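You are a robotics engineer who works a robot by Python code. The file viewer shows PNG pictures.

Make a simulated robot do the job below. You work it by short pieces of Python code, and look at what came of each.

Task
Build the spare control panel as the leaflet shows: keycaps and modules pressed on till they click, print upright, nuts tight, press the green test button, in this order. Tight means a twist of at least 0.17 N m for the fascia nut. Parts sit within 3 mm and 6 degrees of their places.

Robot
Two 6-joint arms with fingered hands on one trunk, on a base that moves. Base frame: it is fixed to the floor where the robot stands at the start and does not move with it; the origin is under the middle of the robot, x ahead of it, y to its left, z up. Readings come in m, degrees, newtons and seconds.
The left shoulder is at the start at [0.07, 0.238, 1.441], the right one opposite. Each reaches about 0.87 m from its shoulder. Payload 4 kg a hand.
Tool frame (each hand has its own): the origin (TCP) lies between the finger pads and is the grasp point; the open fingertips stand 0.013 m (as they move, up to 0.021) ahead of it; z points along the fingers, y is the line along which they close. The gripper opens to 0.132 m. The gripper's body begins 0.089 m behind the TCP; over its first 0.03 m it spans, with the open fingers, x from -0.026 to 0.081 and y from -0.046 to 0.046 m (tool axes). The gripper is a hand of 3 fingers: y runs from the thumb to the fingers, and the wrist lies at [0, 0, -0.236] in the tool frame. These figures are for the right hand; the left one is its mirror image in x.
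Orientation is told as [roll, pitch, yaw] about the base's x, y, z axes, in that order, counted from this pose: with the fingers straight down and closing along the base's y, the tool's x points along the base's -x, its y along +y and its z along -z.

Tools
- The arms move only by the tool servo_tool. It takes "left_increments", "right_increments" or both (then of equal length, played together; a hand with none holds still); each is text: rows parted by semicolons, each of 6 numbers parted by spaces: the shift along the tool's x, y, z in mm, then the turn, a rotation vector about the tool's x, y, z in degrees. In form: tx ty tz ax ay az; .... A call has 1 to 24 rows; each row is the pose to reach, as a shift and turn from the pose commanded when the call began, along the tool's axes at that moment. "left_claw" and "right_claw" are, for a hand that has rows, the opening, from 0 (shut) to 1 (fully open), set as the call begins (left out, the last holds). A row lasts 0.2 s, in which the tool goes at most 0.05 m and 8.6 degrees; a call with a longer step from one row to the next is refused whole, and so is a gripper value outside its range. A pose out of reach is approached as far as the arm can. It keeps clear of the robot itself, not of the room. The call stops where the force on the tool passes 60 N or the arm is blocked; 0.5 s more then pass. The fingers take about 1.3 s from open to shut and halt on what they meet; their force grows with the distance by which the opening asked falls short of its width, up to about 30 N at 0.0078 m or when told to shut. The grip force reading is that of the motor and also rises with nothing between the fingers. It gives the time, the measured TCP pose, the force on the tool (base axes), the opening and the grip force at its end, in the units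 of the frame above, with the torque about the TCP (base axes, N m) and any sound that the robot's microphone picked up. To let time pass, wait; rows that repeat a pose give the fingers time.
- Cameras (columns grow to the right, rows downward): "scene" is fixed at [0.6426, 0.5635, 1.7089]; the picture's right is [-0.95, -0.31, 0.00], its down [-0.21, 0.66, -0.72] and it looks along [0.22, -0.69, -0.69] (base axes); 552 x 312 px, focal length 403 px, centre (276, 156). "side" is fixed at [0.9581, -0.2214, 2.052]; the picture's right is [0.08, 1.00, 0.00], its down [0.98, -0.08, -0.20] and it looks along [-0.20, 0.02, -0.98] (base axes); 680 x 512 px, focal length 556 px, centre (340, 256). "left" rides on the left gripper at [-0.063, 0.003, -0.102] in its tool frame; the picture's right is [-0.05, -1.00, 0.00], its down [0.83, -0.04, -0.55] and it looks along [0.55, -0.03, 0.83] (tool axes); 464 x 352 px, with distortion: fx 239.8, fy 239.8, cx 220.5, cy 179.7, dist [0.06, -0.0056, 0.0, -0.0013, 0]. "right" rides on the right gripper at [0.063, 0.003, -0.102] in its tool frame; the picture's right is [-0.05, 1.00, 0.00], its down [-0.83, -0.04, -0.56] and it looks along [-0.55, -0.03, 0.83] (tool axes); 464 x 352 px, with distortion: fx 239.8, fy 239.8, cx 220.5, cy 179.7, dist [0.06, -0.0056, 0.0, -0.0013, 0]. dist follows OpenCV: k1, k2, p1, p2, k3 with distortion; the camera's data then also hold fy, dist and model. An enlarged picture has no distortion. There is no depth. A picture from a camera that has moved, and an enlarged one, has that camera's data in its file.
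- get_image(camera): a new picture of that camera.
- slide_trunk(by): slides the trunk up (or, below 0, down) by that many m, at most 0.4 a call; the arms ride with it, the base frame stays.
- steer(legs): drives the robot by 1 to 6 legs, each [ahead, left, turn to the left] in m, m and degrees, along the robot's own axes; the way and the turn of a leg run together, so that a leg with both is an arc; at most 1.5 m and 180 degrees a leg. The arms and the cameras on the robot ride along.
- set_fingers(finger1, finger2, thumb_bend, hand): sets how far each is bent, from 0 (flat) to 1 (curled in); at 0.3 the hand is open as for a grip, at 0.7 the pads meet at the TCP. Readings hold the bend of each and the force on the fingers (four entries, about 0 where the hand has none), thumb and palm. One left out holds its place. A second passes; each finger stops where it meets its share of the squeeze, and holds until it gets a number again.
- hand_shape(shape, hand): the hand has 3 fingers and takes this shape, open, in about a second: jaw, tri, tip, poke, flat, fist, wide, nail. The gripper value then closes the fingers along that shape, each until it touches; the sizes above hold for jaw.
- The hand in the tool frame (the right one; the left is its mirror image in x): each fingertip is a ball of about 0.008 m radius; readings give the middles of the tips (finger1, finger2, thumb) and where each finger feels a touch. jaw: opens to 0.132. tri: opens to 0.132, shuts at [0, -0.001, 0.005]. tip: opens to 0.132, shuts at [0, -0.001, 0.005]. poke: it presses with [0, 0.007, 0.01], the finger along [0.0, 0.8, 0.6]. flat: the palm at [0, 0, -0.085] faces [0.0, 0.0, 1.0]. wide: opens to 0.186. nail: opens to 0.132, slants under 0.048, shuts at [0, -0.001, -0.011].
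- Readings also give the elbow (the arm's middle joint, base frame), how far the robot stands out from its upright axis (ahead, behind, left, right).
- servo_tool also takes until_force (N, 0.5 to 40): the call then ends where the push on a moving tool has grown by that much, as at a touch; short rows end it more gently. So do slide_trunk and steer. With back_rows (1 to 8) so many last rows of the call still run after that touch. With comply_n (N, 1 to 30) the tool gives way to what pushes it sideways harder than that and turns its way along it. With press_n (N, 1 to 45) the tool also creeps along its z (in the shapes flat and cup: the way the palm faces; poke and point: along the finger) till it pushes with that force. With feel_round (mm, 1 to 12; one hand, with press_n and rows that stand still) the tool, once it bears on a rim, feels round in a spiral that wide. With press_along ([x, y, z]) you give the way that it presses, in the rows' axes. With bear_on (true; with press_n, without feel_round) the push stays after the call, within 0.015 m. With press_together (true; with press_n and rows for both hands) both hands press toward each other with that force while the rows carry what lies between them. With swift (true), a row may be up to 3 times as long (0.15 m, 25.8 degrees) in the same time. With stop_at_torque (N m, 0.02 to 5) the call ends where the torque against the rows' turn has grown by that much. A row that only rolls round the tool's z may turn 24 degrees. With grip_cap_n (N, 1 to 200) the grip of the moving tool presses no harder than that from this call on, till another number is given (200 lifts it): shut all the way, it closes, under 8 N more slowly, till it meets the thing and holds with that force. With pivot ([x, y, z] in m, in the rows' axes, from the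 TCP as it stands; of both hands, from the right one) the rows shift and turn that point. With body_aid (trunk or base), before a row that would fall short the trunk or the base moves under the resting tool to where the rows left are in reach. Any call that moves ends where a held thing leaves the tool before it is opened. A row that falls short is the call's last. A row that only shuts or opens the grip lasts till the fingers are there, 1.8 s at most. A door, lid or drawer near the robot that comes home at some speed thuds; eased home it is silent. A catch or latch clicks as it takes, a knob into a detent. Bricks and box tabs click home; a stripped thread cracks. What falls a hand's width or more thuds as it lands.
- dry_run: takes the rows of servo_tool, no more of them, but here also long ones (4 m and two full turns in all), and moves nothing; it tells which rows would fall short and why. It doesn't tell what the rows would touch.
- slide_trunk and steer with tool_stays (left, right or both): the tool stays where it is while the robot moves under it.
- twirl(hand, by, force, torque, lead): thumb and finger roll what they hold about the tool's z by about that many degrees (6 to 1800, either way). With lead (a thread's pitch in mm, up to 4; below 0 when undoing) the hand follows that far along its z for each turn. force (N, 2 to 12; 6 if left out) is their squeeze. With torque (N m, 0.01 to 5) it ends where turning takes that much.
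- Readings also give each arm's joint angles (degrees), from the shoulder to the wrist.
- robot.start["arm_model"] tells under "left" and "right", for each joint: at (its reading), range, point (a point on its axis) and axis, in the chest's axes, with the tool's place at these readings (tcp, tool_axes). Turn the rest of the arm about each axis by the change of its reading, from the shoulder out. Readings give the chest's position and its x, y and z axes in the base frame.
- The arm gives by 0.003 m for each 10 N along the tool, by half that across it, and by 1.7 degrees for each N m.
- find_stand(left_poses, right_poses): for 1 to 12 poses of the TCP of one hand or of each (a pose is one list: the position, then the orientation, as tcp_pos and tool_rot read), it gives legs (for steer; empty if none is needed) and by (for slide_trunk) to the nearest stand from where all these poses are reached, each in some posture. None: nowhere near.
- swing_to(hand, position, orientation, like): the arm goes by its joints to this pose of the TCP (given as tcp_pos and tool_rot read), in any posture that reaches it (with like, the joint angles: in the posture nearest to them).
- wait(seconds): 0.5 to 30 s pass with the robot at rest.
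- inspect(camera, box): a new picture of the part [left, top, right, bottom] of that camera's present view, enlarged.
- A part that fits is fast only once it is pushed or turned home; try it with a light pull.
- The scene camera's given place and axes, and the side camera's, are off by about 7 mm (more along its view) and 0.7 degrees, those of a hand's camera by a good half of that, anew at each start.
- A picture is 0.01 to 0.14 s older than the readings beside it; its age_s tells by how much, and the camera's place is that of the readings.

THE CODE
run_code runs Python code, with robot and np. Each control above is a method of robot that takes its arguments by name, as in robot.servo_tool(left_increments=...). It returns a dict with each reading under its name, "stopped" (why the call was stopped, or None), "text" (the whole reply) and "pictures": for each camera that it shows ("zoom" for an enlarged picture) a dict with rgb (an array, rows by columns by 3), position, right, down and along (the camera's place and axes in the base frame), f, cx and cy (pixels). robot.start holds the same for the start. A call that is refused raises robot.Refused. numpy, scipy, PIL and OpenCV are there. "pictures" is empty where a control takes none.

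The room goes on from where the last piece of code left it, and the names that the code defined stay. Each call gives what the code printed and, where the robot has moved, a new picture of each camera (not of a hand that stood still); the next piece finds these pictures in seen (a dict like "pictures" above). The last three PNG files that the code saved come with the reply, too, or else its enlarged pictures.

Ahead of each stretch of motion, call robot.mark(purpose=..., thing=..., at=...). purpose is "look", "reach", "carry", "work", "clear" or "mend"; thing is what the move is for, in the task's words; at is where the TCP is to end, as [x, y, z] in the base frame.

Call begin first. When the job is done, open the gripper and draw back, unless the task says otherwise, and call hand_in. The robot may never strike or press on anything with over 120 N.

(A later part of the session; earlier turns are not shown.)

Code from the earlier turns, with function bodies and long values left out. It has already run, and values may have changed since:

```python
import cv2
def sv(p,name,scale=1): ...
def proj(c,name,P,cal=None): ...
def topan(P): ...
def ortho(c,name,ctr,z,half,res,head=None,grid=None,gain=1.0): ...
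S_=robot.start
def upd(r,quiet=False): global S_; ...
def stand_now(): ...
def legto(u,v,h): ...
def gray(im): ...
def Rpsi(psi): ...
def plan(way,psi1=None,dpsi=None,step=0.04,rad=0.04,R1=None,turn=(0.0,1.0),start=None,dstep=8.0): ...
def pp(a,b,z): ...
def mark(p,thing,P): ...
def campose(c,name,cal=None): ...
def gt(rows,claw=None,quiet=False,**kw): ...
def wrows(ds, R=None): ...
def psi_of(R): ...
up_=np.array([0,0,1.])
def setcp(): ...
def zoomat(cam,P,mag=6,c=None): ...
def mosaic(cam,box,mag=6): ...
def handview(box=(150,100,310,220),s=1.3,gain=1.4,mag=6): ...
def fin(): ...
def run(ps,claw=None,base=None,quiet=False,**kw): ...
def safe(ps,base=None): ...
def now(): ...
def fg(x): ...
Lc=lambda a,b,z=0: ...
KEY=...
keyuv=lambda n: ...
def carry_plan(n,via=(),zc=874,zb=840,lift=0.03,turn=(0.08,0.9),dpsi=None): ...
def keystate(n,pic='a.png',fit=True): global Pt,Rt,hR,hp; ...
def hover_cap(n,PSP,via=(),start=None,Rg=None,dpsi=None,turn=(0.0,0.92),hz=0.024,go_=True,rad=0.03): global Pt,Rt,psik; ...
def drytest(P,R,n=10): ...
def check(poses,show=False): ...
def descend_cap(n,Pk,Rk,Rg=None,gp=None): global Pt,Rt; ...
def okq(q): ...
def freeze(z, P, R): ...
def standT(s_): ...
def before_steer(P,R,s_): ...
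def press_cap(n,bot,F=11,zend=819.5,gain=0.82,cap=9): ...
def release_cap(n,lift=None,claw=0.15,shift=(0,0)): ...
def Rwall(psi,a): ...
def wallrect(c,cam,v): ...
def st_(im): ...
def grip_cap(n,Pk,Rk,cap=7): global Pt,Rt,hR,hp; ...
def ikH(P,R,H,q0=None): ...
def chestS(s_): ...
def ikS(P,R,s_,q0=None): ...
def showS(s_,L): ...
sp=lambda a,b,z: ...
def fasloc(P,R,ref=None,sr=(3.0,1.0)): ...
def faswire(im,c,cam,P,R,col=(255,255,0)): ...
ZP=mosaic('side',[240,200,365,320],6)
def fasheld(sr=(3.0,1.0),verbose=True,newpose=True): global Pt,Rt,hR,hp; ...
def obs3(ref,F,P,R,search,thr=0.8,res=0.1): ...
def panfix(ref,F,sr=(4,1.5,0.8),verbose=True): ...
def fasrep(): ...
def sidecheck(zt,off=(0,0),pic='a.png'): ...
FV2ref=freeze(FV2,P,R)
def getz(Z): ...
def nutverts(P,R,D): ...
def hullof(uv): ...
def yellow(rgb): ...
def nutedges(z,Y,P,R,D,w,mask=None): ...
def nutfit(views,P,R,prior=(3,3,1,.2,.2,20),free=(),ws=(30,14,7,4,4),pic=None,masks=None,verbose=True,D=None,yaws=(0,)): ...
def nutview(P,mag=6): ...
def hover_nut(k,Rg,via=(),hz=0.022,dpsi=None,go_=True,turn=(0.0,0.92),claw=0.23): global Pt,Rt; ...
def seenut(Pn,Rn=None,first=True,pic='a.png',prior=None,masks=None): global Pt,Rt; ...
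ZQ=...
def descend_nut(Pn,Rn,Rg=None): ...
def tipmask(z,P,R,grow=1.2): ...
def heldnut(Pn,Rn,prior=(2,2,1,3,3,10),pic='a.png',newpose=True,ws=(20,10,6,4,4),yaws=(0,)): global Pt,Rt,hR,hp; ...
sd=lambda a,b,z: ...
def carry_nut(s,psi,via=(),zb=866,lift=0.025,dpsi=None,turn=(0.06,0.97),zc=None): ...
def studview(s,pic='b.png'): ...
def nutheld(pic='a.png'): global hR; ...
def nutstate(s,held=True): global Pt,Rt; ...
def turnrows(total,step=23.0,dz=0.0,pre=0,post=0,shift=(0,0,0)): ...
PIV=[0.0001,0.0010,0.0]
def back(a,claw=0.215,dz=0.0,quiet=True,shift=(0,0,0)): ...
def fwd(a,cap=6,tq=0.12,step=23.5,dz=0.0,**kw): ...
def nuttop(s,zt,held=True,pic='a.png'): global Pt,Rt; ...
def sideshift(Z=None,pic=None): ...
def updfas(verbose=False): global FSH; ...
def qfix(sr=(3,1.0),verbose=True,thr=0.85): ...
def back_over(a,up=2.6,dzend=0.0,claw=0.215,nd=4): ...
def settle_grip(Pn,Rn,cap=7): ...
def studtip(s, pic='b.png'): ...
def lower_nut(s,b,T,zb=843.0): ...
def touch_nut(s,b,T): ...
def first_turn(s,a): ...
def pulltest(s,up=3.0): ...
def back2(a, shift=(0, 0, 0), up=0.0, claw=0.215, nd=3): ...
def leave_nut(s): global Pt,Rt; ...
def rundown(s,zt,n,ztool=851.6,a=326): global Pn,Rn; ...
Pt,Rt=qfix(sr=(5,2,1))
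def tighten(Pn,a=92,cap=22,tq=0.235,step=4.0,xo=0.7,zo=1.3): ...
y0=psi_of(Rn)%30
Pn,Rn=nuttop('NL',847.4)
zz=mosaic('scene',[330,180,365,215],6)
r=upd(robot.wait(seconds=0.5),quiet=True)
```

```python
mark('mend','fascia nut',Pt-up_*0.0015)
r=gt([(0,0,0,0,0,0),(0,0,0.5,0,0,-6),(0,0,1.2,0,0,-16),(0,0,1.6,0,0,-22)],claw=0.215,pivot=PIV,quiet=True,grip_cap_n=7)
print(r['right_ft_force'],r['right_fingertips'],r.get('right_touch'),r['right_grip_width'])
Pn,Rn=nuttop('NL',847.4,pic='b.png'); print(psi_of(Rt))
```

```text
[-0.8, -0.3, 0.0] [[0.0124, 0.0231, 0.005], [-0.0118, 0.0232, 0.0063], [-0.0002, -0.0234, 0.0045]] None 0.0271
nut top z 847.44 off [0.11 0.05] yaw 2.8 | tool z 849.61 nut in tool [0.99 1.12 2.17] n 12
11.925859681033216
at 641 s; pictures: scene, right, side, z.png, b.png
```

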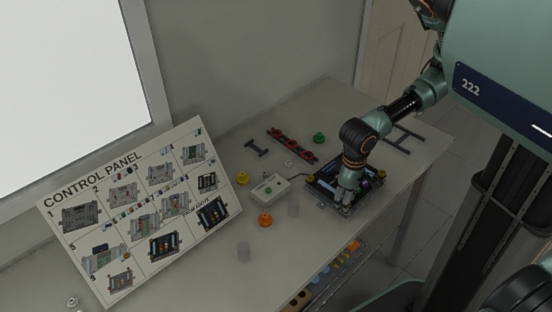

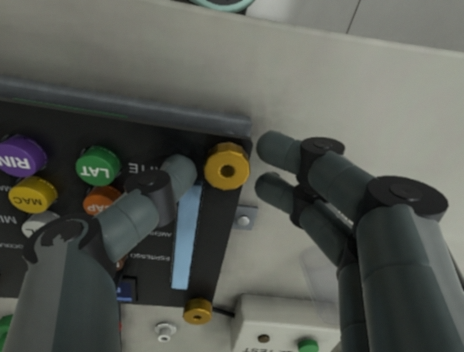

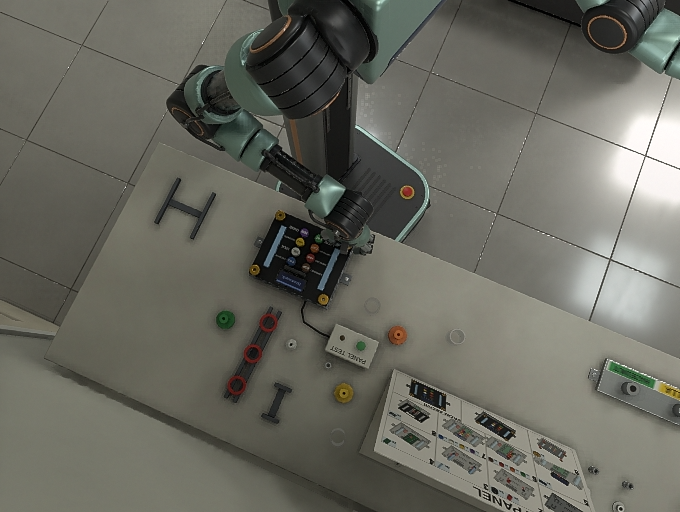

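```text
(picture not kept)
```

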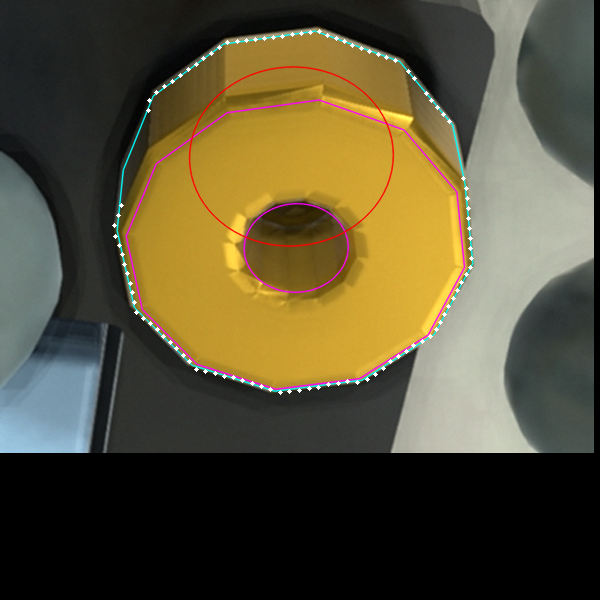

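```python
mark('work','fascia nut',Pt)
y0=psi_of(Rn)%30
r=gt([(0,0,0.7)]*2,claw=0,grip_cap_n=20,quiet=True)
print(r['right_ft_force'],r['right_wrist_torque'],r['right_fingertips'],r.get('right_touch'),r['right_grip_width'],r['right_finger forces'],r['right_finger_force'])
Pn,Rn=nuttop('NL',847.4)
calm=r['right_grip_width']>0.009 and max(t[2] for t in r['right_fingertips'])<0.0068 and r['right_finger forces'][4]>10
if calm:
    e=Rt.T@(Pn-Pt); q0=S_['right_joint angles'][6]
    r=gt([(0,0,0,0,0,3.2*(i+1)) for i in range(21)],pivot=[float(e[0]),float(e[1]),0.0],stop_at_torque=0.235,quiet=True)
    print('turned %.1f'%(r['right_joint angles'][6]-q0),r['right_ft_force'],r['right_wrist_torque'],r['right_fingertips'],r.get('right_touch'),r['right_grip_width'],r['right_finger forces'],r.get('heard'),r['stopped'])
    Pn,Rn=nuttop('NL',847.4); print('nut turned mod 30: %.1f'%((y0-psi_of(Rn))%30),psi_of(Rt))
```

```text
[-0.2, -2.6, 0.7] [-0.04, -0.04, -0.05] [[0.0122, 0.0124, 0.0052], [-0.0129, 0.0096, 0.0043], [-0.0004, -0.0129, 0.0043]] [[0.0095, 0.0086, 0.0049], [-0.008, 0.0084, 0.0031], [-0.001, -0.009, 0.0035]] 0.0098 [5.8, 6.1, 0.0, 0.0, 13.4, 0.1] 19.0
nut top z 847.23 off [0.15 0.06] yaw 8.8 | tool z 848.03 nut in tool [0.42 2.18 0.78] n 11
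turned 36.7 [-2.0, -1.4, -0.1] [-0.03, -0.01, 0.18] [[0.0117, 0.0105, 0.0041], [-0.0127, 0.0109, 0.0046], [0.0005, -0.0129, 0.0027]] [[0.0091, 0.0079, 0.0046], [-0.0092, 0.0084, 0.005], [0.0015, -0.0091, 0.0027]] 0.0096 [13.2, 11.3, 0.0, 0.1, 19.3, 0.0] None stopped in row 13 (right hand): the torque grew by the amount asked; the commanded pose is now the measured one
nut top z 847.70 off [ 0.09 -0.03] yaw 23.2 | tool z 848.42 nut in tool [0.22 2.14 0.71] n 18
nut turned mod 30: 9.6 -25.033265006548476
at 647 s; pictures: scene, right, side, z.png, a.png
```

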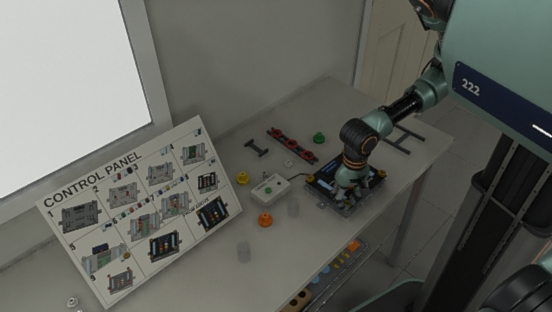

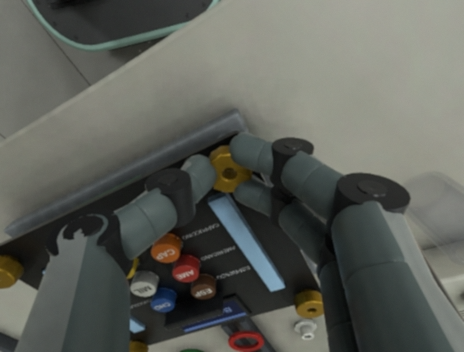

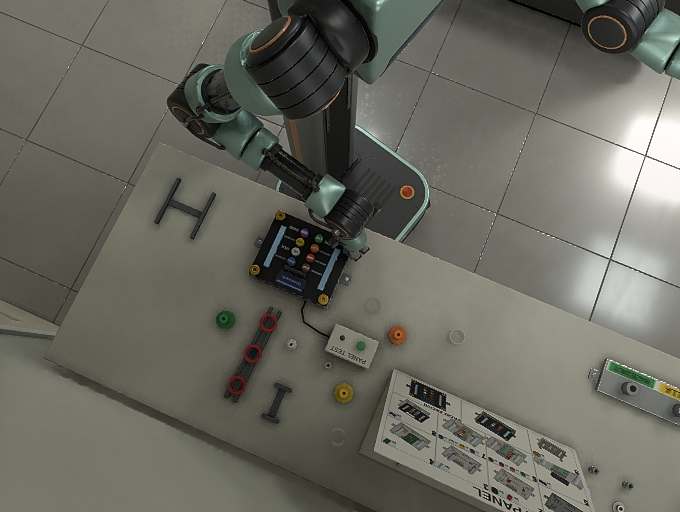

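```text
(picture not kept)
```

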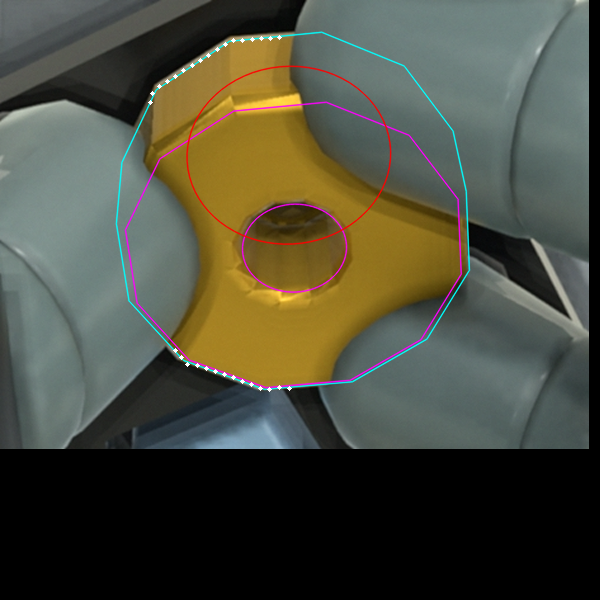

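```python
y0=psi_of(Rn)%30; e=Rt.T@(Pn-Pt); q0=S_['right_joint angles'][6]
r=gt([(0,0,0,0,0,2.0*(i+1)) for i in range(7)],pivot=[float(e[0]),float(e[1]),0.0],stop_at_torque=0.07,grip_cap_n=22,quiet=True)
print('turned %.1f'%(r['right_joint angles'][6]-q0),r['right_ft_force'],r['right_wrist_torque'],r['right_fingertips'],r.get('right_touch'),r['right_grip_width'],r['right_finger forces'],r.get('heard'),r['stopped'])
Pn,Rn=nuttop('NL',847.4); print('nut turned mod 30: %.1f'%((y0-psi_of(Rn))%30),psi_of(Rt))
```

```text
turned 6.3 [-0.2, -1.2, -0.4] [0.0, 0.03, 0.22] [[0.0117, 0.0105, 0.0041], [-0.0119, 0.012, 0.0042], [0.0005, -0.0129, 0.0027]] [[0.0094, 0.008, 0.0035], [-0.0101, 0.0079, 0.0043], [0.0018, -0.0089, 0.0028]] 0.0101 [14.4, 13.2, 0.0, 0.0, 21.6, 0.1] None stopped in row 4 (right hand): the torque grew by the amount asked; the commanded pose is now the measured one
nut top z 847.75 off [ 0.04 -0.04] yaw 19.5 | tool z 848.14 nut in tool [0.12 2.43 0.39] n 21
nut turned mod 30: 3.7 -31.426636671324047
at 649 s; pictures: scene, right, side, z.png, a.png
```

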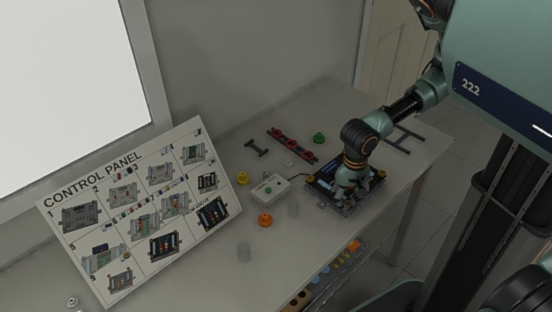

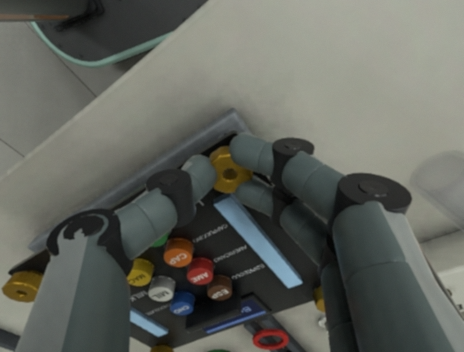

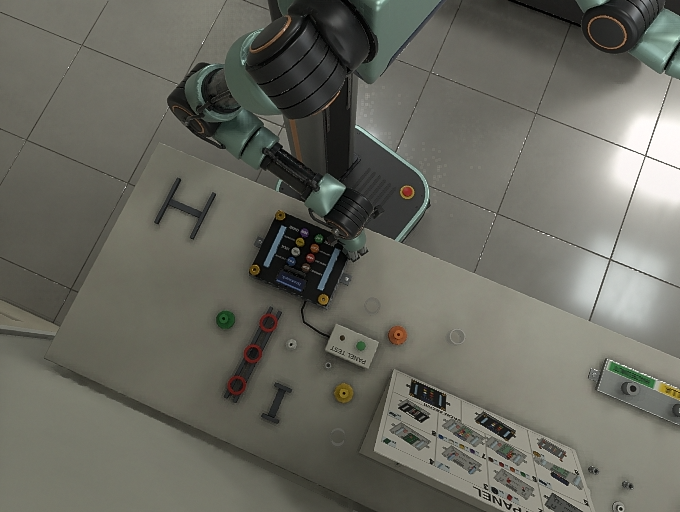

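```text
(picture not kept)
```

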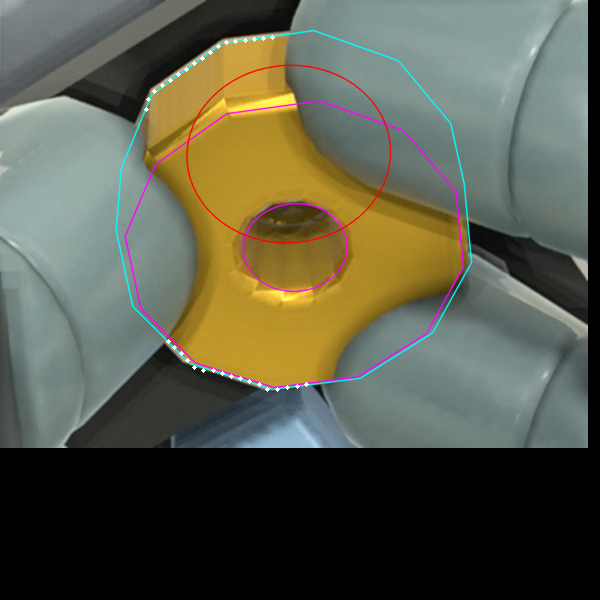

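```python
Pn,Rn=leave_nut('NL')
o,Z=sideshift(pic='b.png')
c=setcp(); Pt,Rt=qfix()
print([(m[4],np.round(np.linalg.norm(proj(m[0],'right',m[1])-m[2])/m[0]['f']*170,2)) for m in qfix.ob])
zz=mosaic('scene',[295,140,400,225],6); sv(np.clip(zz['rgb']*1.7,0,255).astype(np.uint8),'c.png',1.8)
```

```text
t 651.2 stop None | pan [-79.4 -68.6 876.1] rpy [0.0, 0.1] psi -31.9 F [0.0, 0.1, -0.5] T [0.0, 0.02, -0.01] w 0.031 gf 0.1 q [-44.4, 9.5, 0.0, 128.0, 7.0, -83.1, 22.3] H 1.4269
   extra {"right joints allow a turn about the tool's z of": [150.0, -190.0]}
fascia shift [ 0.6   0.32 -0.17] 24
nut top z 846.93 off [0.33 0.22] yaw 20.1 | tool z 875.68 nut in tool [ 0.23  2.99 28.75] n 24
fascia 24 [0.55 0.32] spread [0.24 0.32]
caps 8 [ 0. -0.] spread [0.01 0.01]
disp 4 [-0.    0.01] spread [0.01 0.01]
barR 2 [ 0.12 -0.42] spread [0.22 0.02]
barL 2 [0.01 0.08] spread [0.05 0.07]
pnp [-0.8   0.11 -1.58] [-0.11  0.04 -0.11] n 25 med 0.022 out 0 tool [-80.17 -69.43 875.67] psi -31.84
[((-52, 18), np.float64(0.0)), ((-44, 18), np.float64(0.02)), ((-36, 18), np.float64(0.03)), ((36, 18), np.float64(0.02)), ((44, 18), np.float64(0.01)), ((52, 18), np.float64(0.01)), ((-52, -6), np.float64(0.03)), ((-44, -6), np.float64(0.01)), ((-36, -6), np.float64(0.03)), ((36, -6), np.float64(0.06)), ((44, -6), np.float64(0.01)), ((52, -6), np.float64(0.02)), ((-52, -30), np.float64(0.02)), ((-44, -30), np.float64(0.02)), ((-36, -30), np.float64(0.01)), ((-52, -54), np.float64(0.02)), ((-18, 17.3), np.float64(0.02)), ((-18, -6.7), np.float64(0.02)), ((-18, -30.7), np.float64(0.01)), ((18, 17.3), np.float64(0.04)), ((18, -6.7), np.float64(0.02)), ((18, -30.7), np.float64(0.03)), ((-17, 57), np.float64(0.01)), ((-28, 68), np.float64(0.0)), ((28, 68), np.float64(0.02))]
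at 651 s; pictures: scene, right, side, b.png, z.png, c.png
```

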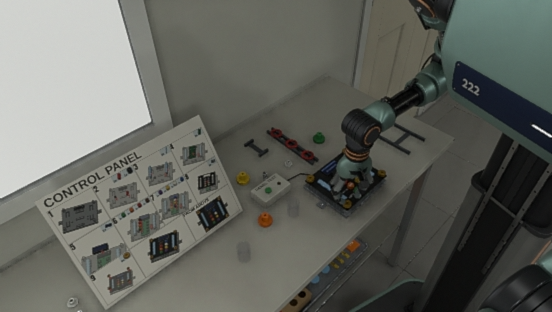

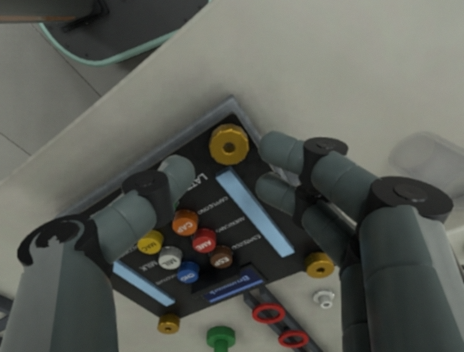

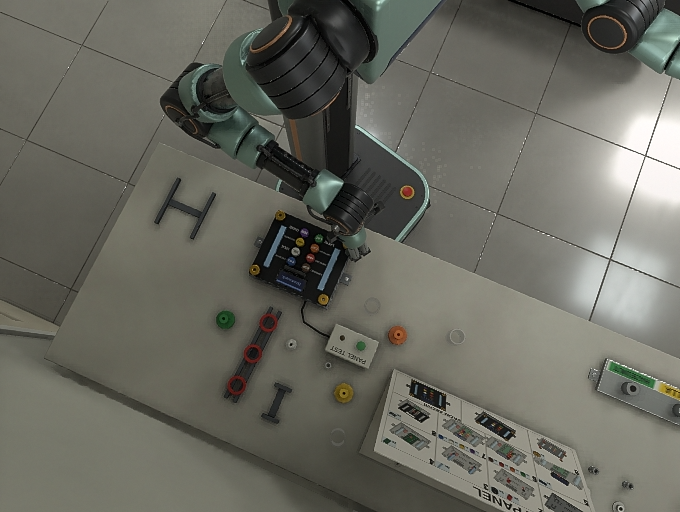

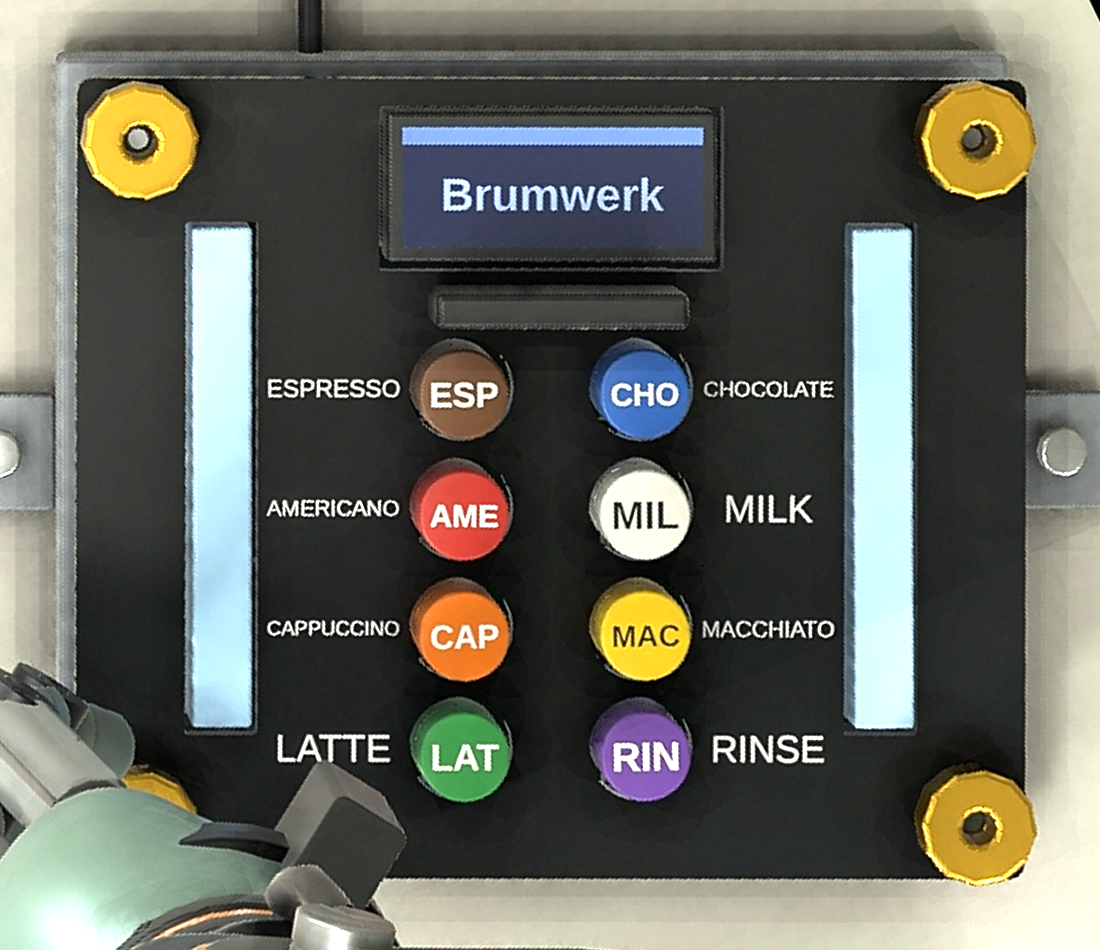

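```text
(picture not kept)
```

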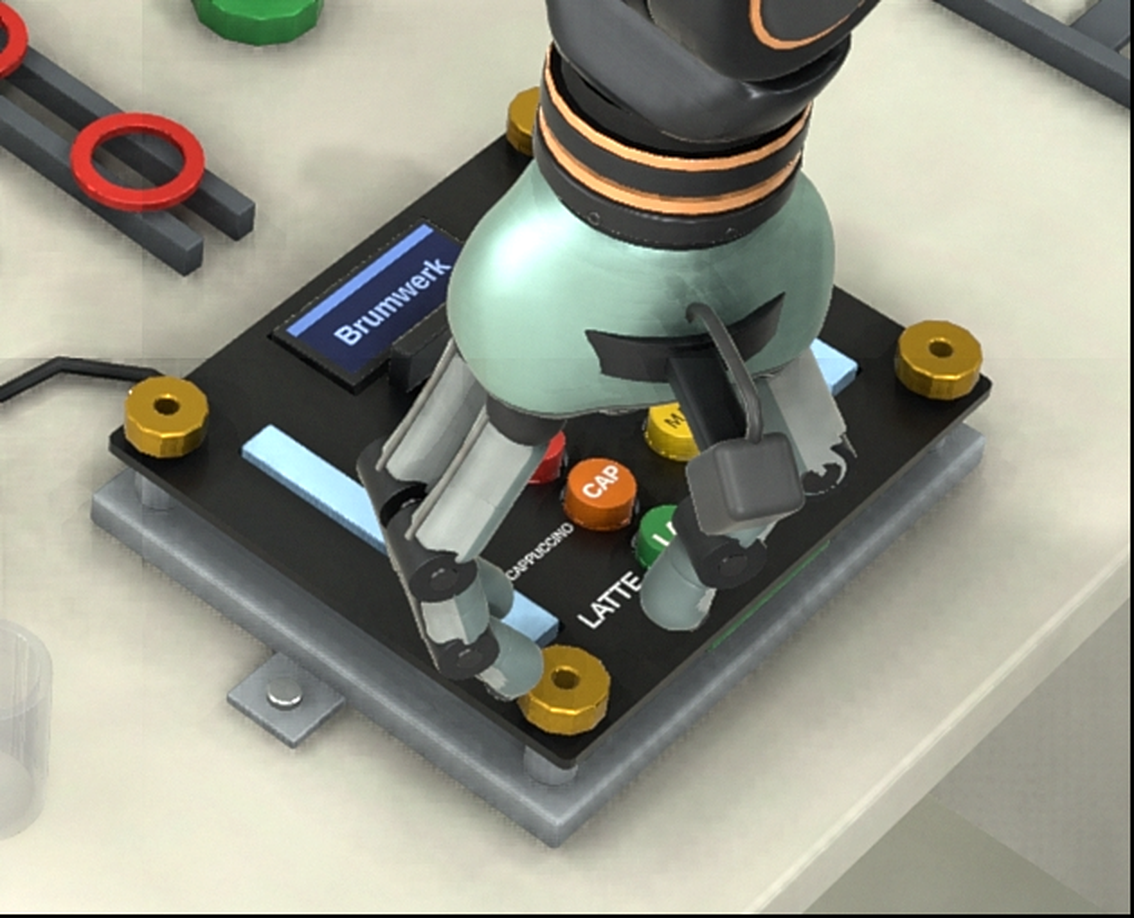

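```python
def baredges(Zc,cam,a0,zt=837.0):
    im=ortho(Zc,cam,sd(a0,0,0),zt/1000,(0.012,0.058),0.0001).astype(float); B=im[...,2]
    lv=np.median(B[380:780,100:140]); out=[]
    for rows in (slice(130,330),slice(830,1030)):
        p=B[rows].mean(0); th=(lv*0.75); idx=np.where(p>th*np.median(p[100:140])/lv)[0]; out.append(((idx[0])*0.1-12,(idx[-1]+1)*0.1-12))
    p=B[:,100:140].mean(1); t0=np.median(p[130:200])*0.75; t1=np.median(p[960:1030])*0.75
    i0=np.where(p[:200]<t0)[0][-1]+1; i1=960+np.where(p[960:]<t1)[0][0]
    return np.round(out,2).tolist(),round(58-i0*0.1,2),round(58-i1*0.1,2)
for nm,Zc in (('before fascia',ZP),('fascia on',ZQ),('now',Z)):
    print(nm,'R',baredges(Zc,'side',66),' L',baredges(Zc,'side',-66))
ims=[ortho(Zc,'side',sd(66,b_,0),0.837,0.011,0.00008,grid=0.002,gain=1.2) for b_ in (47,-47) for Zc in (ZP,ZQ,Z)]
sv(np.vstack([np.hstack(ims[:3]),np.hstack(ims[3:])]),'a.png',1.3)
```

```text
before fascia R ([[-6.2, 5.6], [-6.0, 5.8]], np.float64(49.8), np.float64(-49.7))  L ([[-7.1, 5.7], [-7.1, 5.8]], np.float64(49.7), np.float64(-49.9))
fascia on R ([[-6.0, 5.5], [-5.8, 5.7]], np.float64(49.7), np.float64(-49.6))  L ([[-5.8, 5.6], [-5.8, 5.8]], np.float64(49.6), np.float64(-49.9))
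now R ([[-5.9, 5.5], [-5.5, 6.0]], np.float64(49.3), np.float64(-50.1))  L ([[-5.8, 5.7], [-5.7, 5.8]], np.float64(49.6), np.float64(-49.7))
at 651 s; pictures: a.png
```

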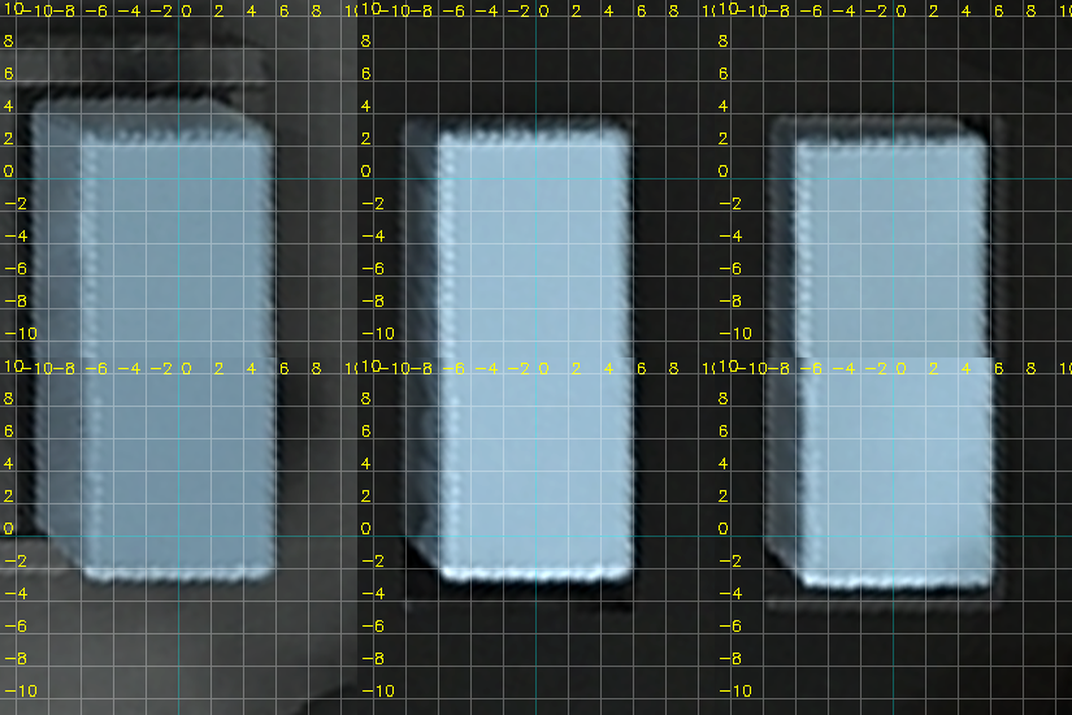

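```python
Pt,Rt=qfix(verbose=False)
ims=[]
for a_,b_ in ((66,47),(66,10),(-66,47),(-66,-47)):
    z=zoomat('right',sd(a_,b_,837),mag=6); ims.append(ortho(z,'right',sd(a_,b_,0),0.837,0.011,0.00008,grid=0.002,gain=1.2))
fin()
ims2=[ortho(FV2ref[0],'right',FV2ref[2]+FV2ref[3]@Lc(a_+0.9,b_+0.74),FV2ref[2][2]+0.0021,0.011,0.00008,grid=0.002,gain=1.0) for a_,b_ in ((66,47),(66,20),(-66,47),(-66,-47))]
ims3=[ortho(zz,'scene',sd(a_,b_,0),0.837,0.011,0.00008,grid=0.002,gain=1.2) for a_,b_ in ((66,47),(66,-47),(-66,47),(-66,-47))]
sv(np.vstack([np.hstack(ims),np.hstack(ims2),np.hstack(ims3)]),'a.png',1.25)
print(np.round(topan(campose(z,'right')[0])*1000),np.round(topan(campose(Z,'side')[0])*1000),np.round(topan(campose(zz,'scene')[0])*1000))
```

```text
[-114. -122.  973.] [-176.  199. 2055.] [-721. -445. 1708.]
at 651 s; pictures: z.png, a.png
```

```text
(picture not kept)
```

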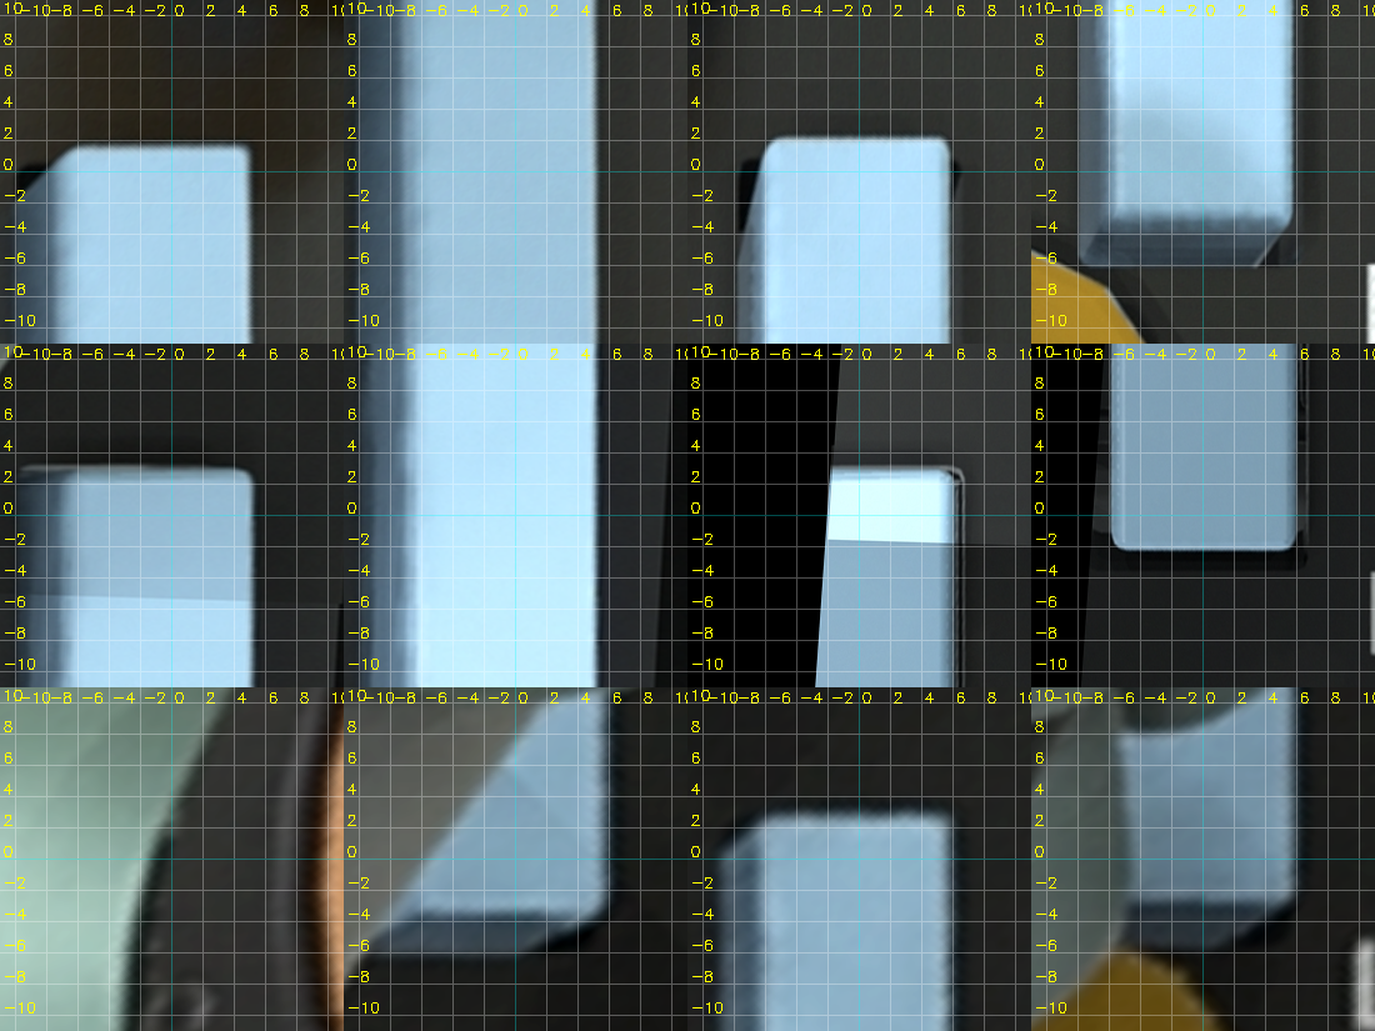

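```python
s0=stand_now(); print(s0)
for s_ in [s0,s0[:3]+(1.49,),(0.08,s0[1],s0[2],s0[3]),(0.13,s0[1],s0[2],s0[3]),(0.17,s0[1],s0[2],s0[3])]:
    showS(s_,[('bar',sd(66,0,850),Rpsi(0)),('bar+',sd(66,0,880),Rpsi(0)),('btn',pp(-215,126,850),Rpsi(0)),('FR',sd(83,68,850),Rpsi(-40)),('NR',sd(83,-68,850),Rpsi(40)),('FL',sd(-83,68,850),Rpsi(0)),('NL',sd(-83,-68,850),Rpsi(0))])
# do the snapped caps sit at exact, equal angles and on an exact grid?
for nm,(a_,b_) in KEY.items():
    im=gray(ortho(ZP,'side',sd(a_-0.4,b_-18-0.7,0),0.843,0.0072,0.00005)).astype(np.float32); im-=np.median(im); sc_=[]; A_=np.arange(-3,3.01,0.1)
    yy,xx=np.mgrid[:288,:288]; im*=(np.hypot(xx-144,yy-144)<142)
    for t_ in A_:
        w=cv2.warpAffine(im,cv2.getRotationMatrix2D((144,144),t_,1),(288,288),flags=cv2.INTER_CUBIC); sc_.append((np.diff(cv2.GaussianBlur(w.sum(1),(0,0),1.5),axis=0)**2).sum())
    print(nm,round(A_[np.argmax(sc_)],1),end='; ')
```

```text
(np.float64(0.02569436717398079), np.float64(-0.36772103671247114), np.float64(74.71748135473749), 1.4269)
stand (np.float64(0.02569436717398079), np.float64(-0.36772103671247114), np.float64(74.71748135473749), 1.4269) True
  bar     [-66  45   0 121  20 -48  14] 0.0342
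  bar+    [-66  82   0 138  -2 -50  69] 0.2713
  btn     [ -9  31   0  92  31 -83 -14] 
  FR      [-66  83   0 123   5 -33 103] 0.2845
  NR      [-66  24   0 125  10 -53 -38] 0.0530
  FL      [-39  42   0 112  34 -69   0] 
  NL      [-42   8   0 122   6 -80 -11] 
stand (np.float64(0.02569436717398079), np.float64(-0.36772103671247114), np.float64(74.71748135473749), 1.49) True
  bar     [-58  31   0 107  21 -47  -4] 
  bar+    [-63  36   0 114  21 -48   3] 
  btn     [ -5  25   0  78  26 -74 -21] 
  FR      [-60  43   0 101  34 -39  36] 
  NR      [-62  17   0 110  11 -48 -48] 
  FL      [-32  31   0  99  29 -65 -11] 
  NL      [-38   6   0 108   5 -71 -14] 
stand (0.08, np.float64(-0.36772103671247114), np.float64(74.71748135473749), 1.4269) True
  bar     [-59  39   0 122  23 -59   7] 
  bar+    [-64  49   0 128  24 -58  18] 
  btn     [  1  25   0  84  25 -86 -18] 
  FR      [-65  60   0 115  33 -43  57] 
  NR      [-62  19   0 125  10 -63 -43] 
  FL      [-27  34   0 108  31 -78  -5] 
  NL      [-32   3   0 118   2 -86 -14] 
stand (0.13, np.float64(-0.36772103671247114), np.float64(74.71748135473749), 1.4269) True
  bar     [-49  33   0 120  23 -69   2] 
  bar+    [-52  40   0 126  25 -69   9] 
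  btn     [ 11  20   0  74  20 -86 -21] 
  FR      [-53  53   0 115  36 -55  48] 
  NR      [-53  14   0 125   9 -71 -47] 
  FL      [-17  27   0 103  26 -84 -10] 
  NL      [-23  -1   0 112  -1 -89 -16] 
stand (0.17, np.float64(-0.36772103671247114), np.float64(74.71748135473749), 1.4269) True
  bar     [-41  28   0 119  21 -75  -2] 
  bar+    [-43  33   0 124  24 -78   3] 
  btn     [ 19  17   0  64  16 -84 -23] 
  FR      [-44  46   0 113  35 -64  43] 
  NR      [-45  10   0 123   7 -77 -50] 
  FL      [-10  22   0  97  22 -87 -13] 
  NL      [-16  -3   0 107  -3 -91 -16] 
ESP 0.4; AME 0.2; CAP -0.8; LAT 0.2; CHO -0.6; MIL -0.8; MAC -0.9; RIN -1.3;
at 651 s; pictures: none, as the robot has not moved
```

```python
ST5=(0.185,-0.368,74.7)
Pb_=sd(66.1+23.0,0,862)
mark('mend','light bar module',Pb_-up_*0.011)
r=upd(robot.steer(legs=[legto(*ST5)])); print(stand_now())
Pt,Rt=now()
ps=plan([Pb_+up_*0.008,Pb_],R1=Rpsi(0),dpsi=-psi_of(Rt),start=(Pt,Rt),rad=0.01,turn=(0,0.85)); ps+=[ps[-1]]
print([tuple(int(x) for x in np.round(topan(p[0])*1000)) for p in ps])
if safe(ps):
    r=run(ps); Pt,Rt=qfix(sr=(6,2,1))
    print([np.round(topan(Pt+Rt@np.array(t_))*1000-topan(sd(0,0,0))*1000,1) for t_ in S_['right_fingertips']])
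```

```text
t 653.3 stop None | pan [ 81.6 -70.  876.1] rpy [0.0, 0.1] psi -31.7 F [1.0, -0.6, -0.2] T [-0.01, 0.0, 0.0] w 0.031 gf 0.1 q [-44.3, 9.5, 0.0, 127.9, 7.0, -83.1, 22.3] H 1.4258
(np.float64(0.18524921136561817), np.float64(-0.37161355453289335), np.float64(74.71748135473749), 1.4258)
[(80, -64, 875), (82, -50, 874), (84, -36, 873), (86, -22, 872), (88, -9, 871), (89, 0, 862), (89, 0, 862)]
rows 7 ik err 0.0000 qmin [-44.  12.   0. 121.   9. -83.   1.] qmax [-43.  32.   0. 127.  23. -75.  20.] qend [-43.  32.   0. 121.  23. -75.   1.]
t 655.0 stop None | pan [ 91.1   0.5 863. ] rpy [-0.1, 0.0] psi -0.2 F [-0.6, 0.7, 0.0] T [0.0, 0.02, -0.01] w 0.031 gf 0.0 q [-44.7, 32.3, 0.0, 122.2, 23.2, -74.0, 2.2] H 1.426
   extra {"right joints allow a turn about the tool's z of": [170.0, -170.0]}
pnp [-0.03  1.2   0.09] [-0.07 -0.02 -0.09] n 14 med 0.051 out 0 tool [ 89.53   0.79 862.57] psi -0.15
[array([ 66.8, -11.5, 857.5]), array([ 66.8,  13.8, 857.8]), array([113.3,   1.9, 859. ])]
at 655 s; pictures: scene, right, left, side, z.png
```

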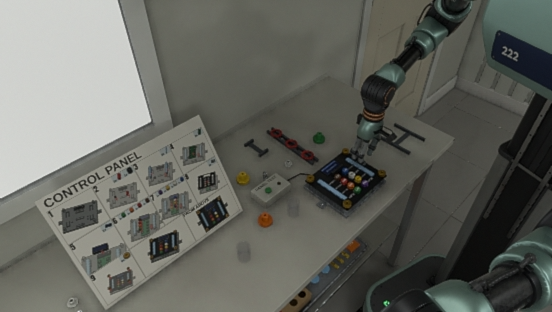

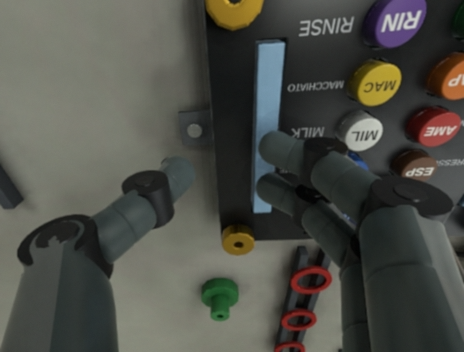

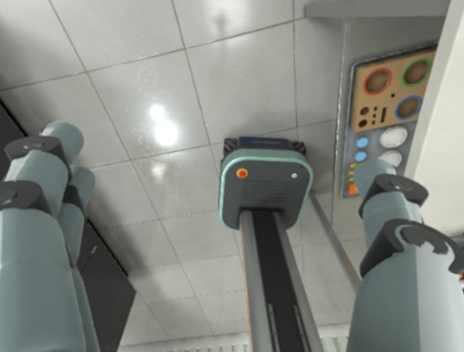

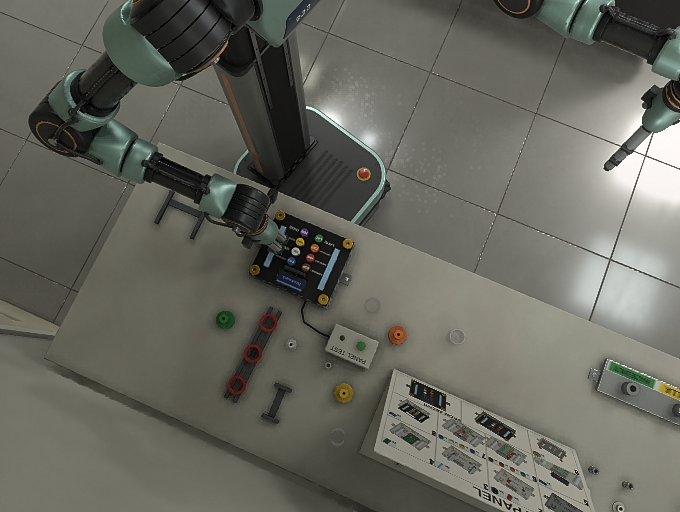

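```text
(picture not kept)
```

```python
def barend(pic=None):
    global Pt,Rt
    Pt,Rt=qfix(verbose=False); z=zoomat('right',sd(66,-44,837),mag=6); fin()
    im=ortho(z,'right',sd(66,-45,0),0.837,0.009,0.00004); B=cv2.GaussianBlur(im[...,2].astype(float),(0,0),1.5); lv=np.median(B[100:200,170:280])
    row=B[120:220].mean(0)>0.72*lv; col=B[:,170:280].mean(1)>0.72*lv; ix=np.where(row)[0]; iy=np.where(col)[0]
    print('bar near end: left %.2f right %.2f end %.2f'%(ix[0]*0.04-9,(ix[-1]+1)*0.04-9,-45+9-(iy[-1]+1)*0.04)); return im
im0=barend()
mark('mend','light bar module',Pt-up_*0.012)
r=gt(wrows([(-0.5,0,-z) for z in (4,8,10.5,12,13.3,14.6,15.9,17.2,18.5,19.8,21,22)],Rt),until_force=16,grip_cap_n=30)
print(r.get('heard'),r['right_finger forces'],r['right_fingertips'])
im1=barend(); sv(np.hstack([im0,im1]),'a.png')
print([np.round(topan(Pt+Rt@np.array(t_))*1000-topan(sd(0,0,0))*1000,1) for t_ in S_['right_fingertips']])
```

```text
bar near end: left -5.24 right 5.92 end -50.44
t 657.6 stop stopped in row 11 (right hand): the force on the tool changed by as much as was asked; the commanded pose now lies on the row's line, as far along as the tool got | pan [ 89.7   0.  851.5] rpy [0.7, 0.2] psi -0.1 F [-1.1, -2.2, 6.6] T [0.1, -0.05, 0.02] w 0.0292 gf 0.0 q [-43.6, 30.1, 0.0, 119.8, 22.3, -72.5, -0.1] H 1.4251
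   extra {'right_touch': [[0.0111, 0.0221, 0.0148], [-0.0122, 0.022, 0.0145], None], "right joints allow a turn about the tool's z of": [170.0, -170.0], 'heard': 'snap', 'stopped in row 11 (right hand)': "the force on the tool changed by as much as was asked; the commanded pose now lies on the row's line, as far along as the tool got"}
snap [4.0, 2.5, 0.0, 0.0, 0.0, 0.1] [[0.0119, 0.0229, 0.006], [-0.0126, 0.0228, 0.0055], [-0.0008, -0.0236, 0.0036]]
bar near end: left -5.40 right 5.80 end -50.04
[array([ 64. , -11.2, 844.6]), array([ 64.2,  13.3, 845. ]), array([110.6,   1.4, 846.4])]
at 658 s; pictures: scene, right, side, z.png, a.png
```

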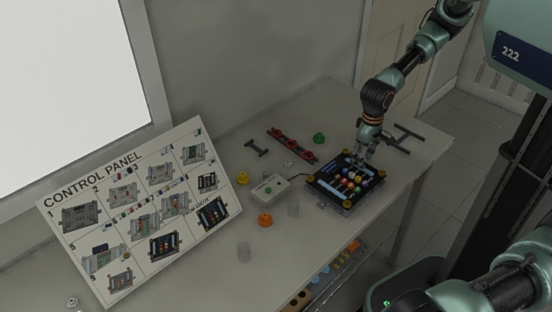

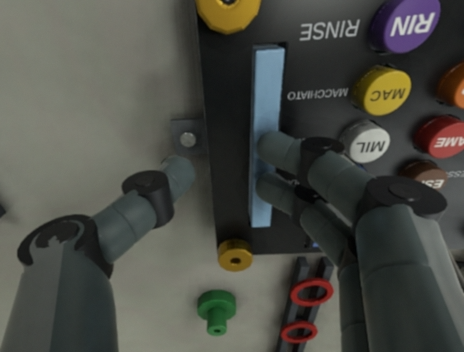

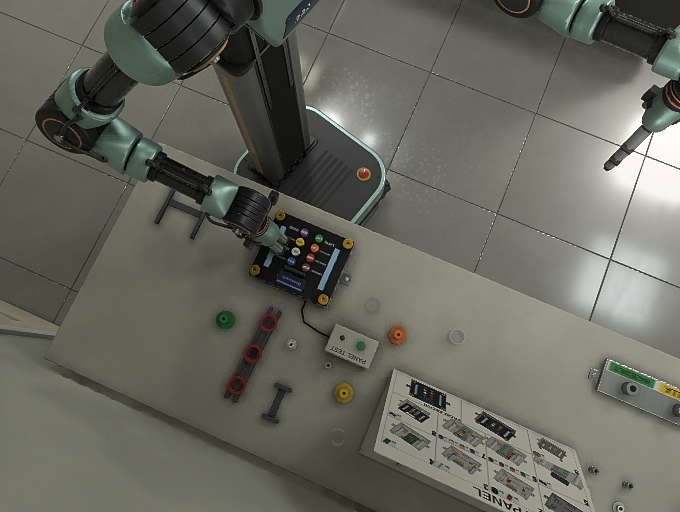

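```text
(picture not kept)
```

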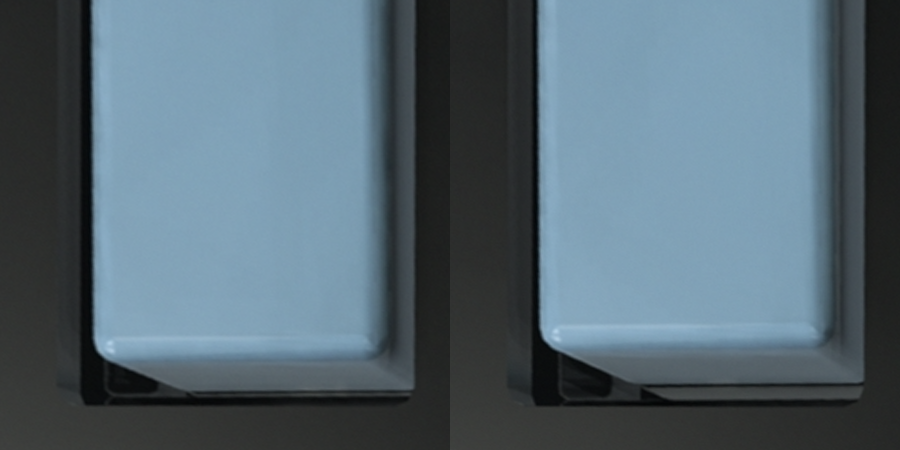

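```python
spos=np.array(Z['position']); cands=[]
def visit(nm,v,d=0):
    if isinstance(v,dict) and 'rgb' in v and 'position' in v:
        try:
            cam='side' if np.linalg.norm(np.array(v['position'])-spos)<0.01 else ('scene' if np.linalg.norm(np.array(v['position'])-np.array(zz['position']))<0.01 else 'right')
            if cam=='side' and v['f']>1500:
                q=proj(v,'side',sd(42,-27,827))
                if 0<q[0]<v['rgb'].shape[1] and 0<q[1]<v['rgb'].shape[0]: cands.append((nm,v))
        except Exception as e: pass
    elif d<2 and isinstance(v,(list,tuple)):
        for i,x in enumerate(v[:12]): visit('%s[%d]'%(nm,i),x,d+1)
    elif d<2 and isinstance(v,dict):
        for k,x in list(v.items())[:30]: visit('%s[%s]'%(nm,k),x,d+1)
for nm,v in list(globals().items()):
    if not nm.startswith('_') and nm not in('cands',): visit(nm,v)
seen_id=set(); C2=[]
for nm,v in cands:
    if id(v['rgb']) not in seen_id: seen_id.add(id(v['rgb'])); C2.append((nm,v))
print([(nm,v['rgb'].shape[:2]) for nm,v in C2])
ims=[]
for nm,v in C2[:12]:
    im=ortho(v,'side',sd(0,-15,0),0.827,(0.075,0.04),0.0004,gain=1.4); cv2.putText(im,nm,(3,14),0,.5,(255,255,0),1); ims.append(im)
while len(ims)%3: ims.append(np.zeros_like(ims[0]))
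sv(np.vstack([np.hstack(ims[i:i+3]) for i in range(0,len(ims),3)]),'a.png')
```

```text
[('SD', (2040, 2040)), ('SDF', (1536, 2040)), ('F', (720, 750)), ('Z', (720, 750)), ('SP', (512, 680)), ('ZP', (720, 750)), ('ZQ', (720, 750))]
at 658 s; pictures: a.png
```

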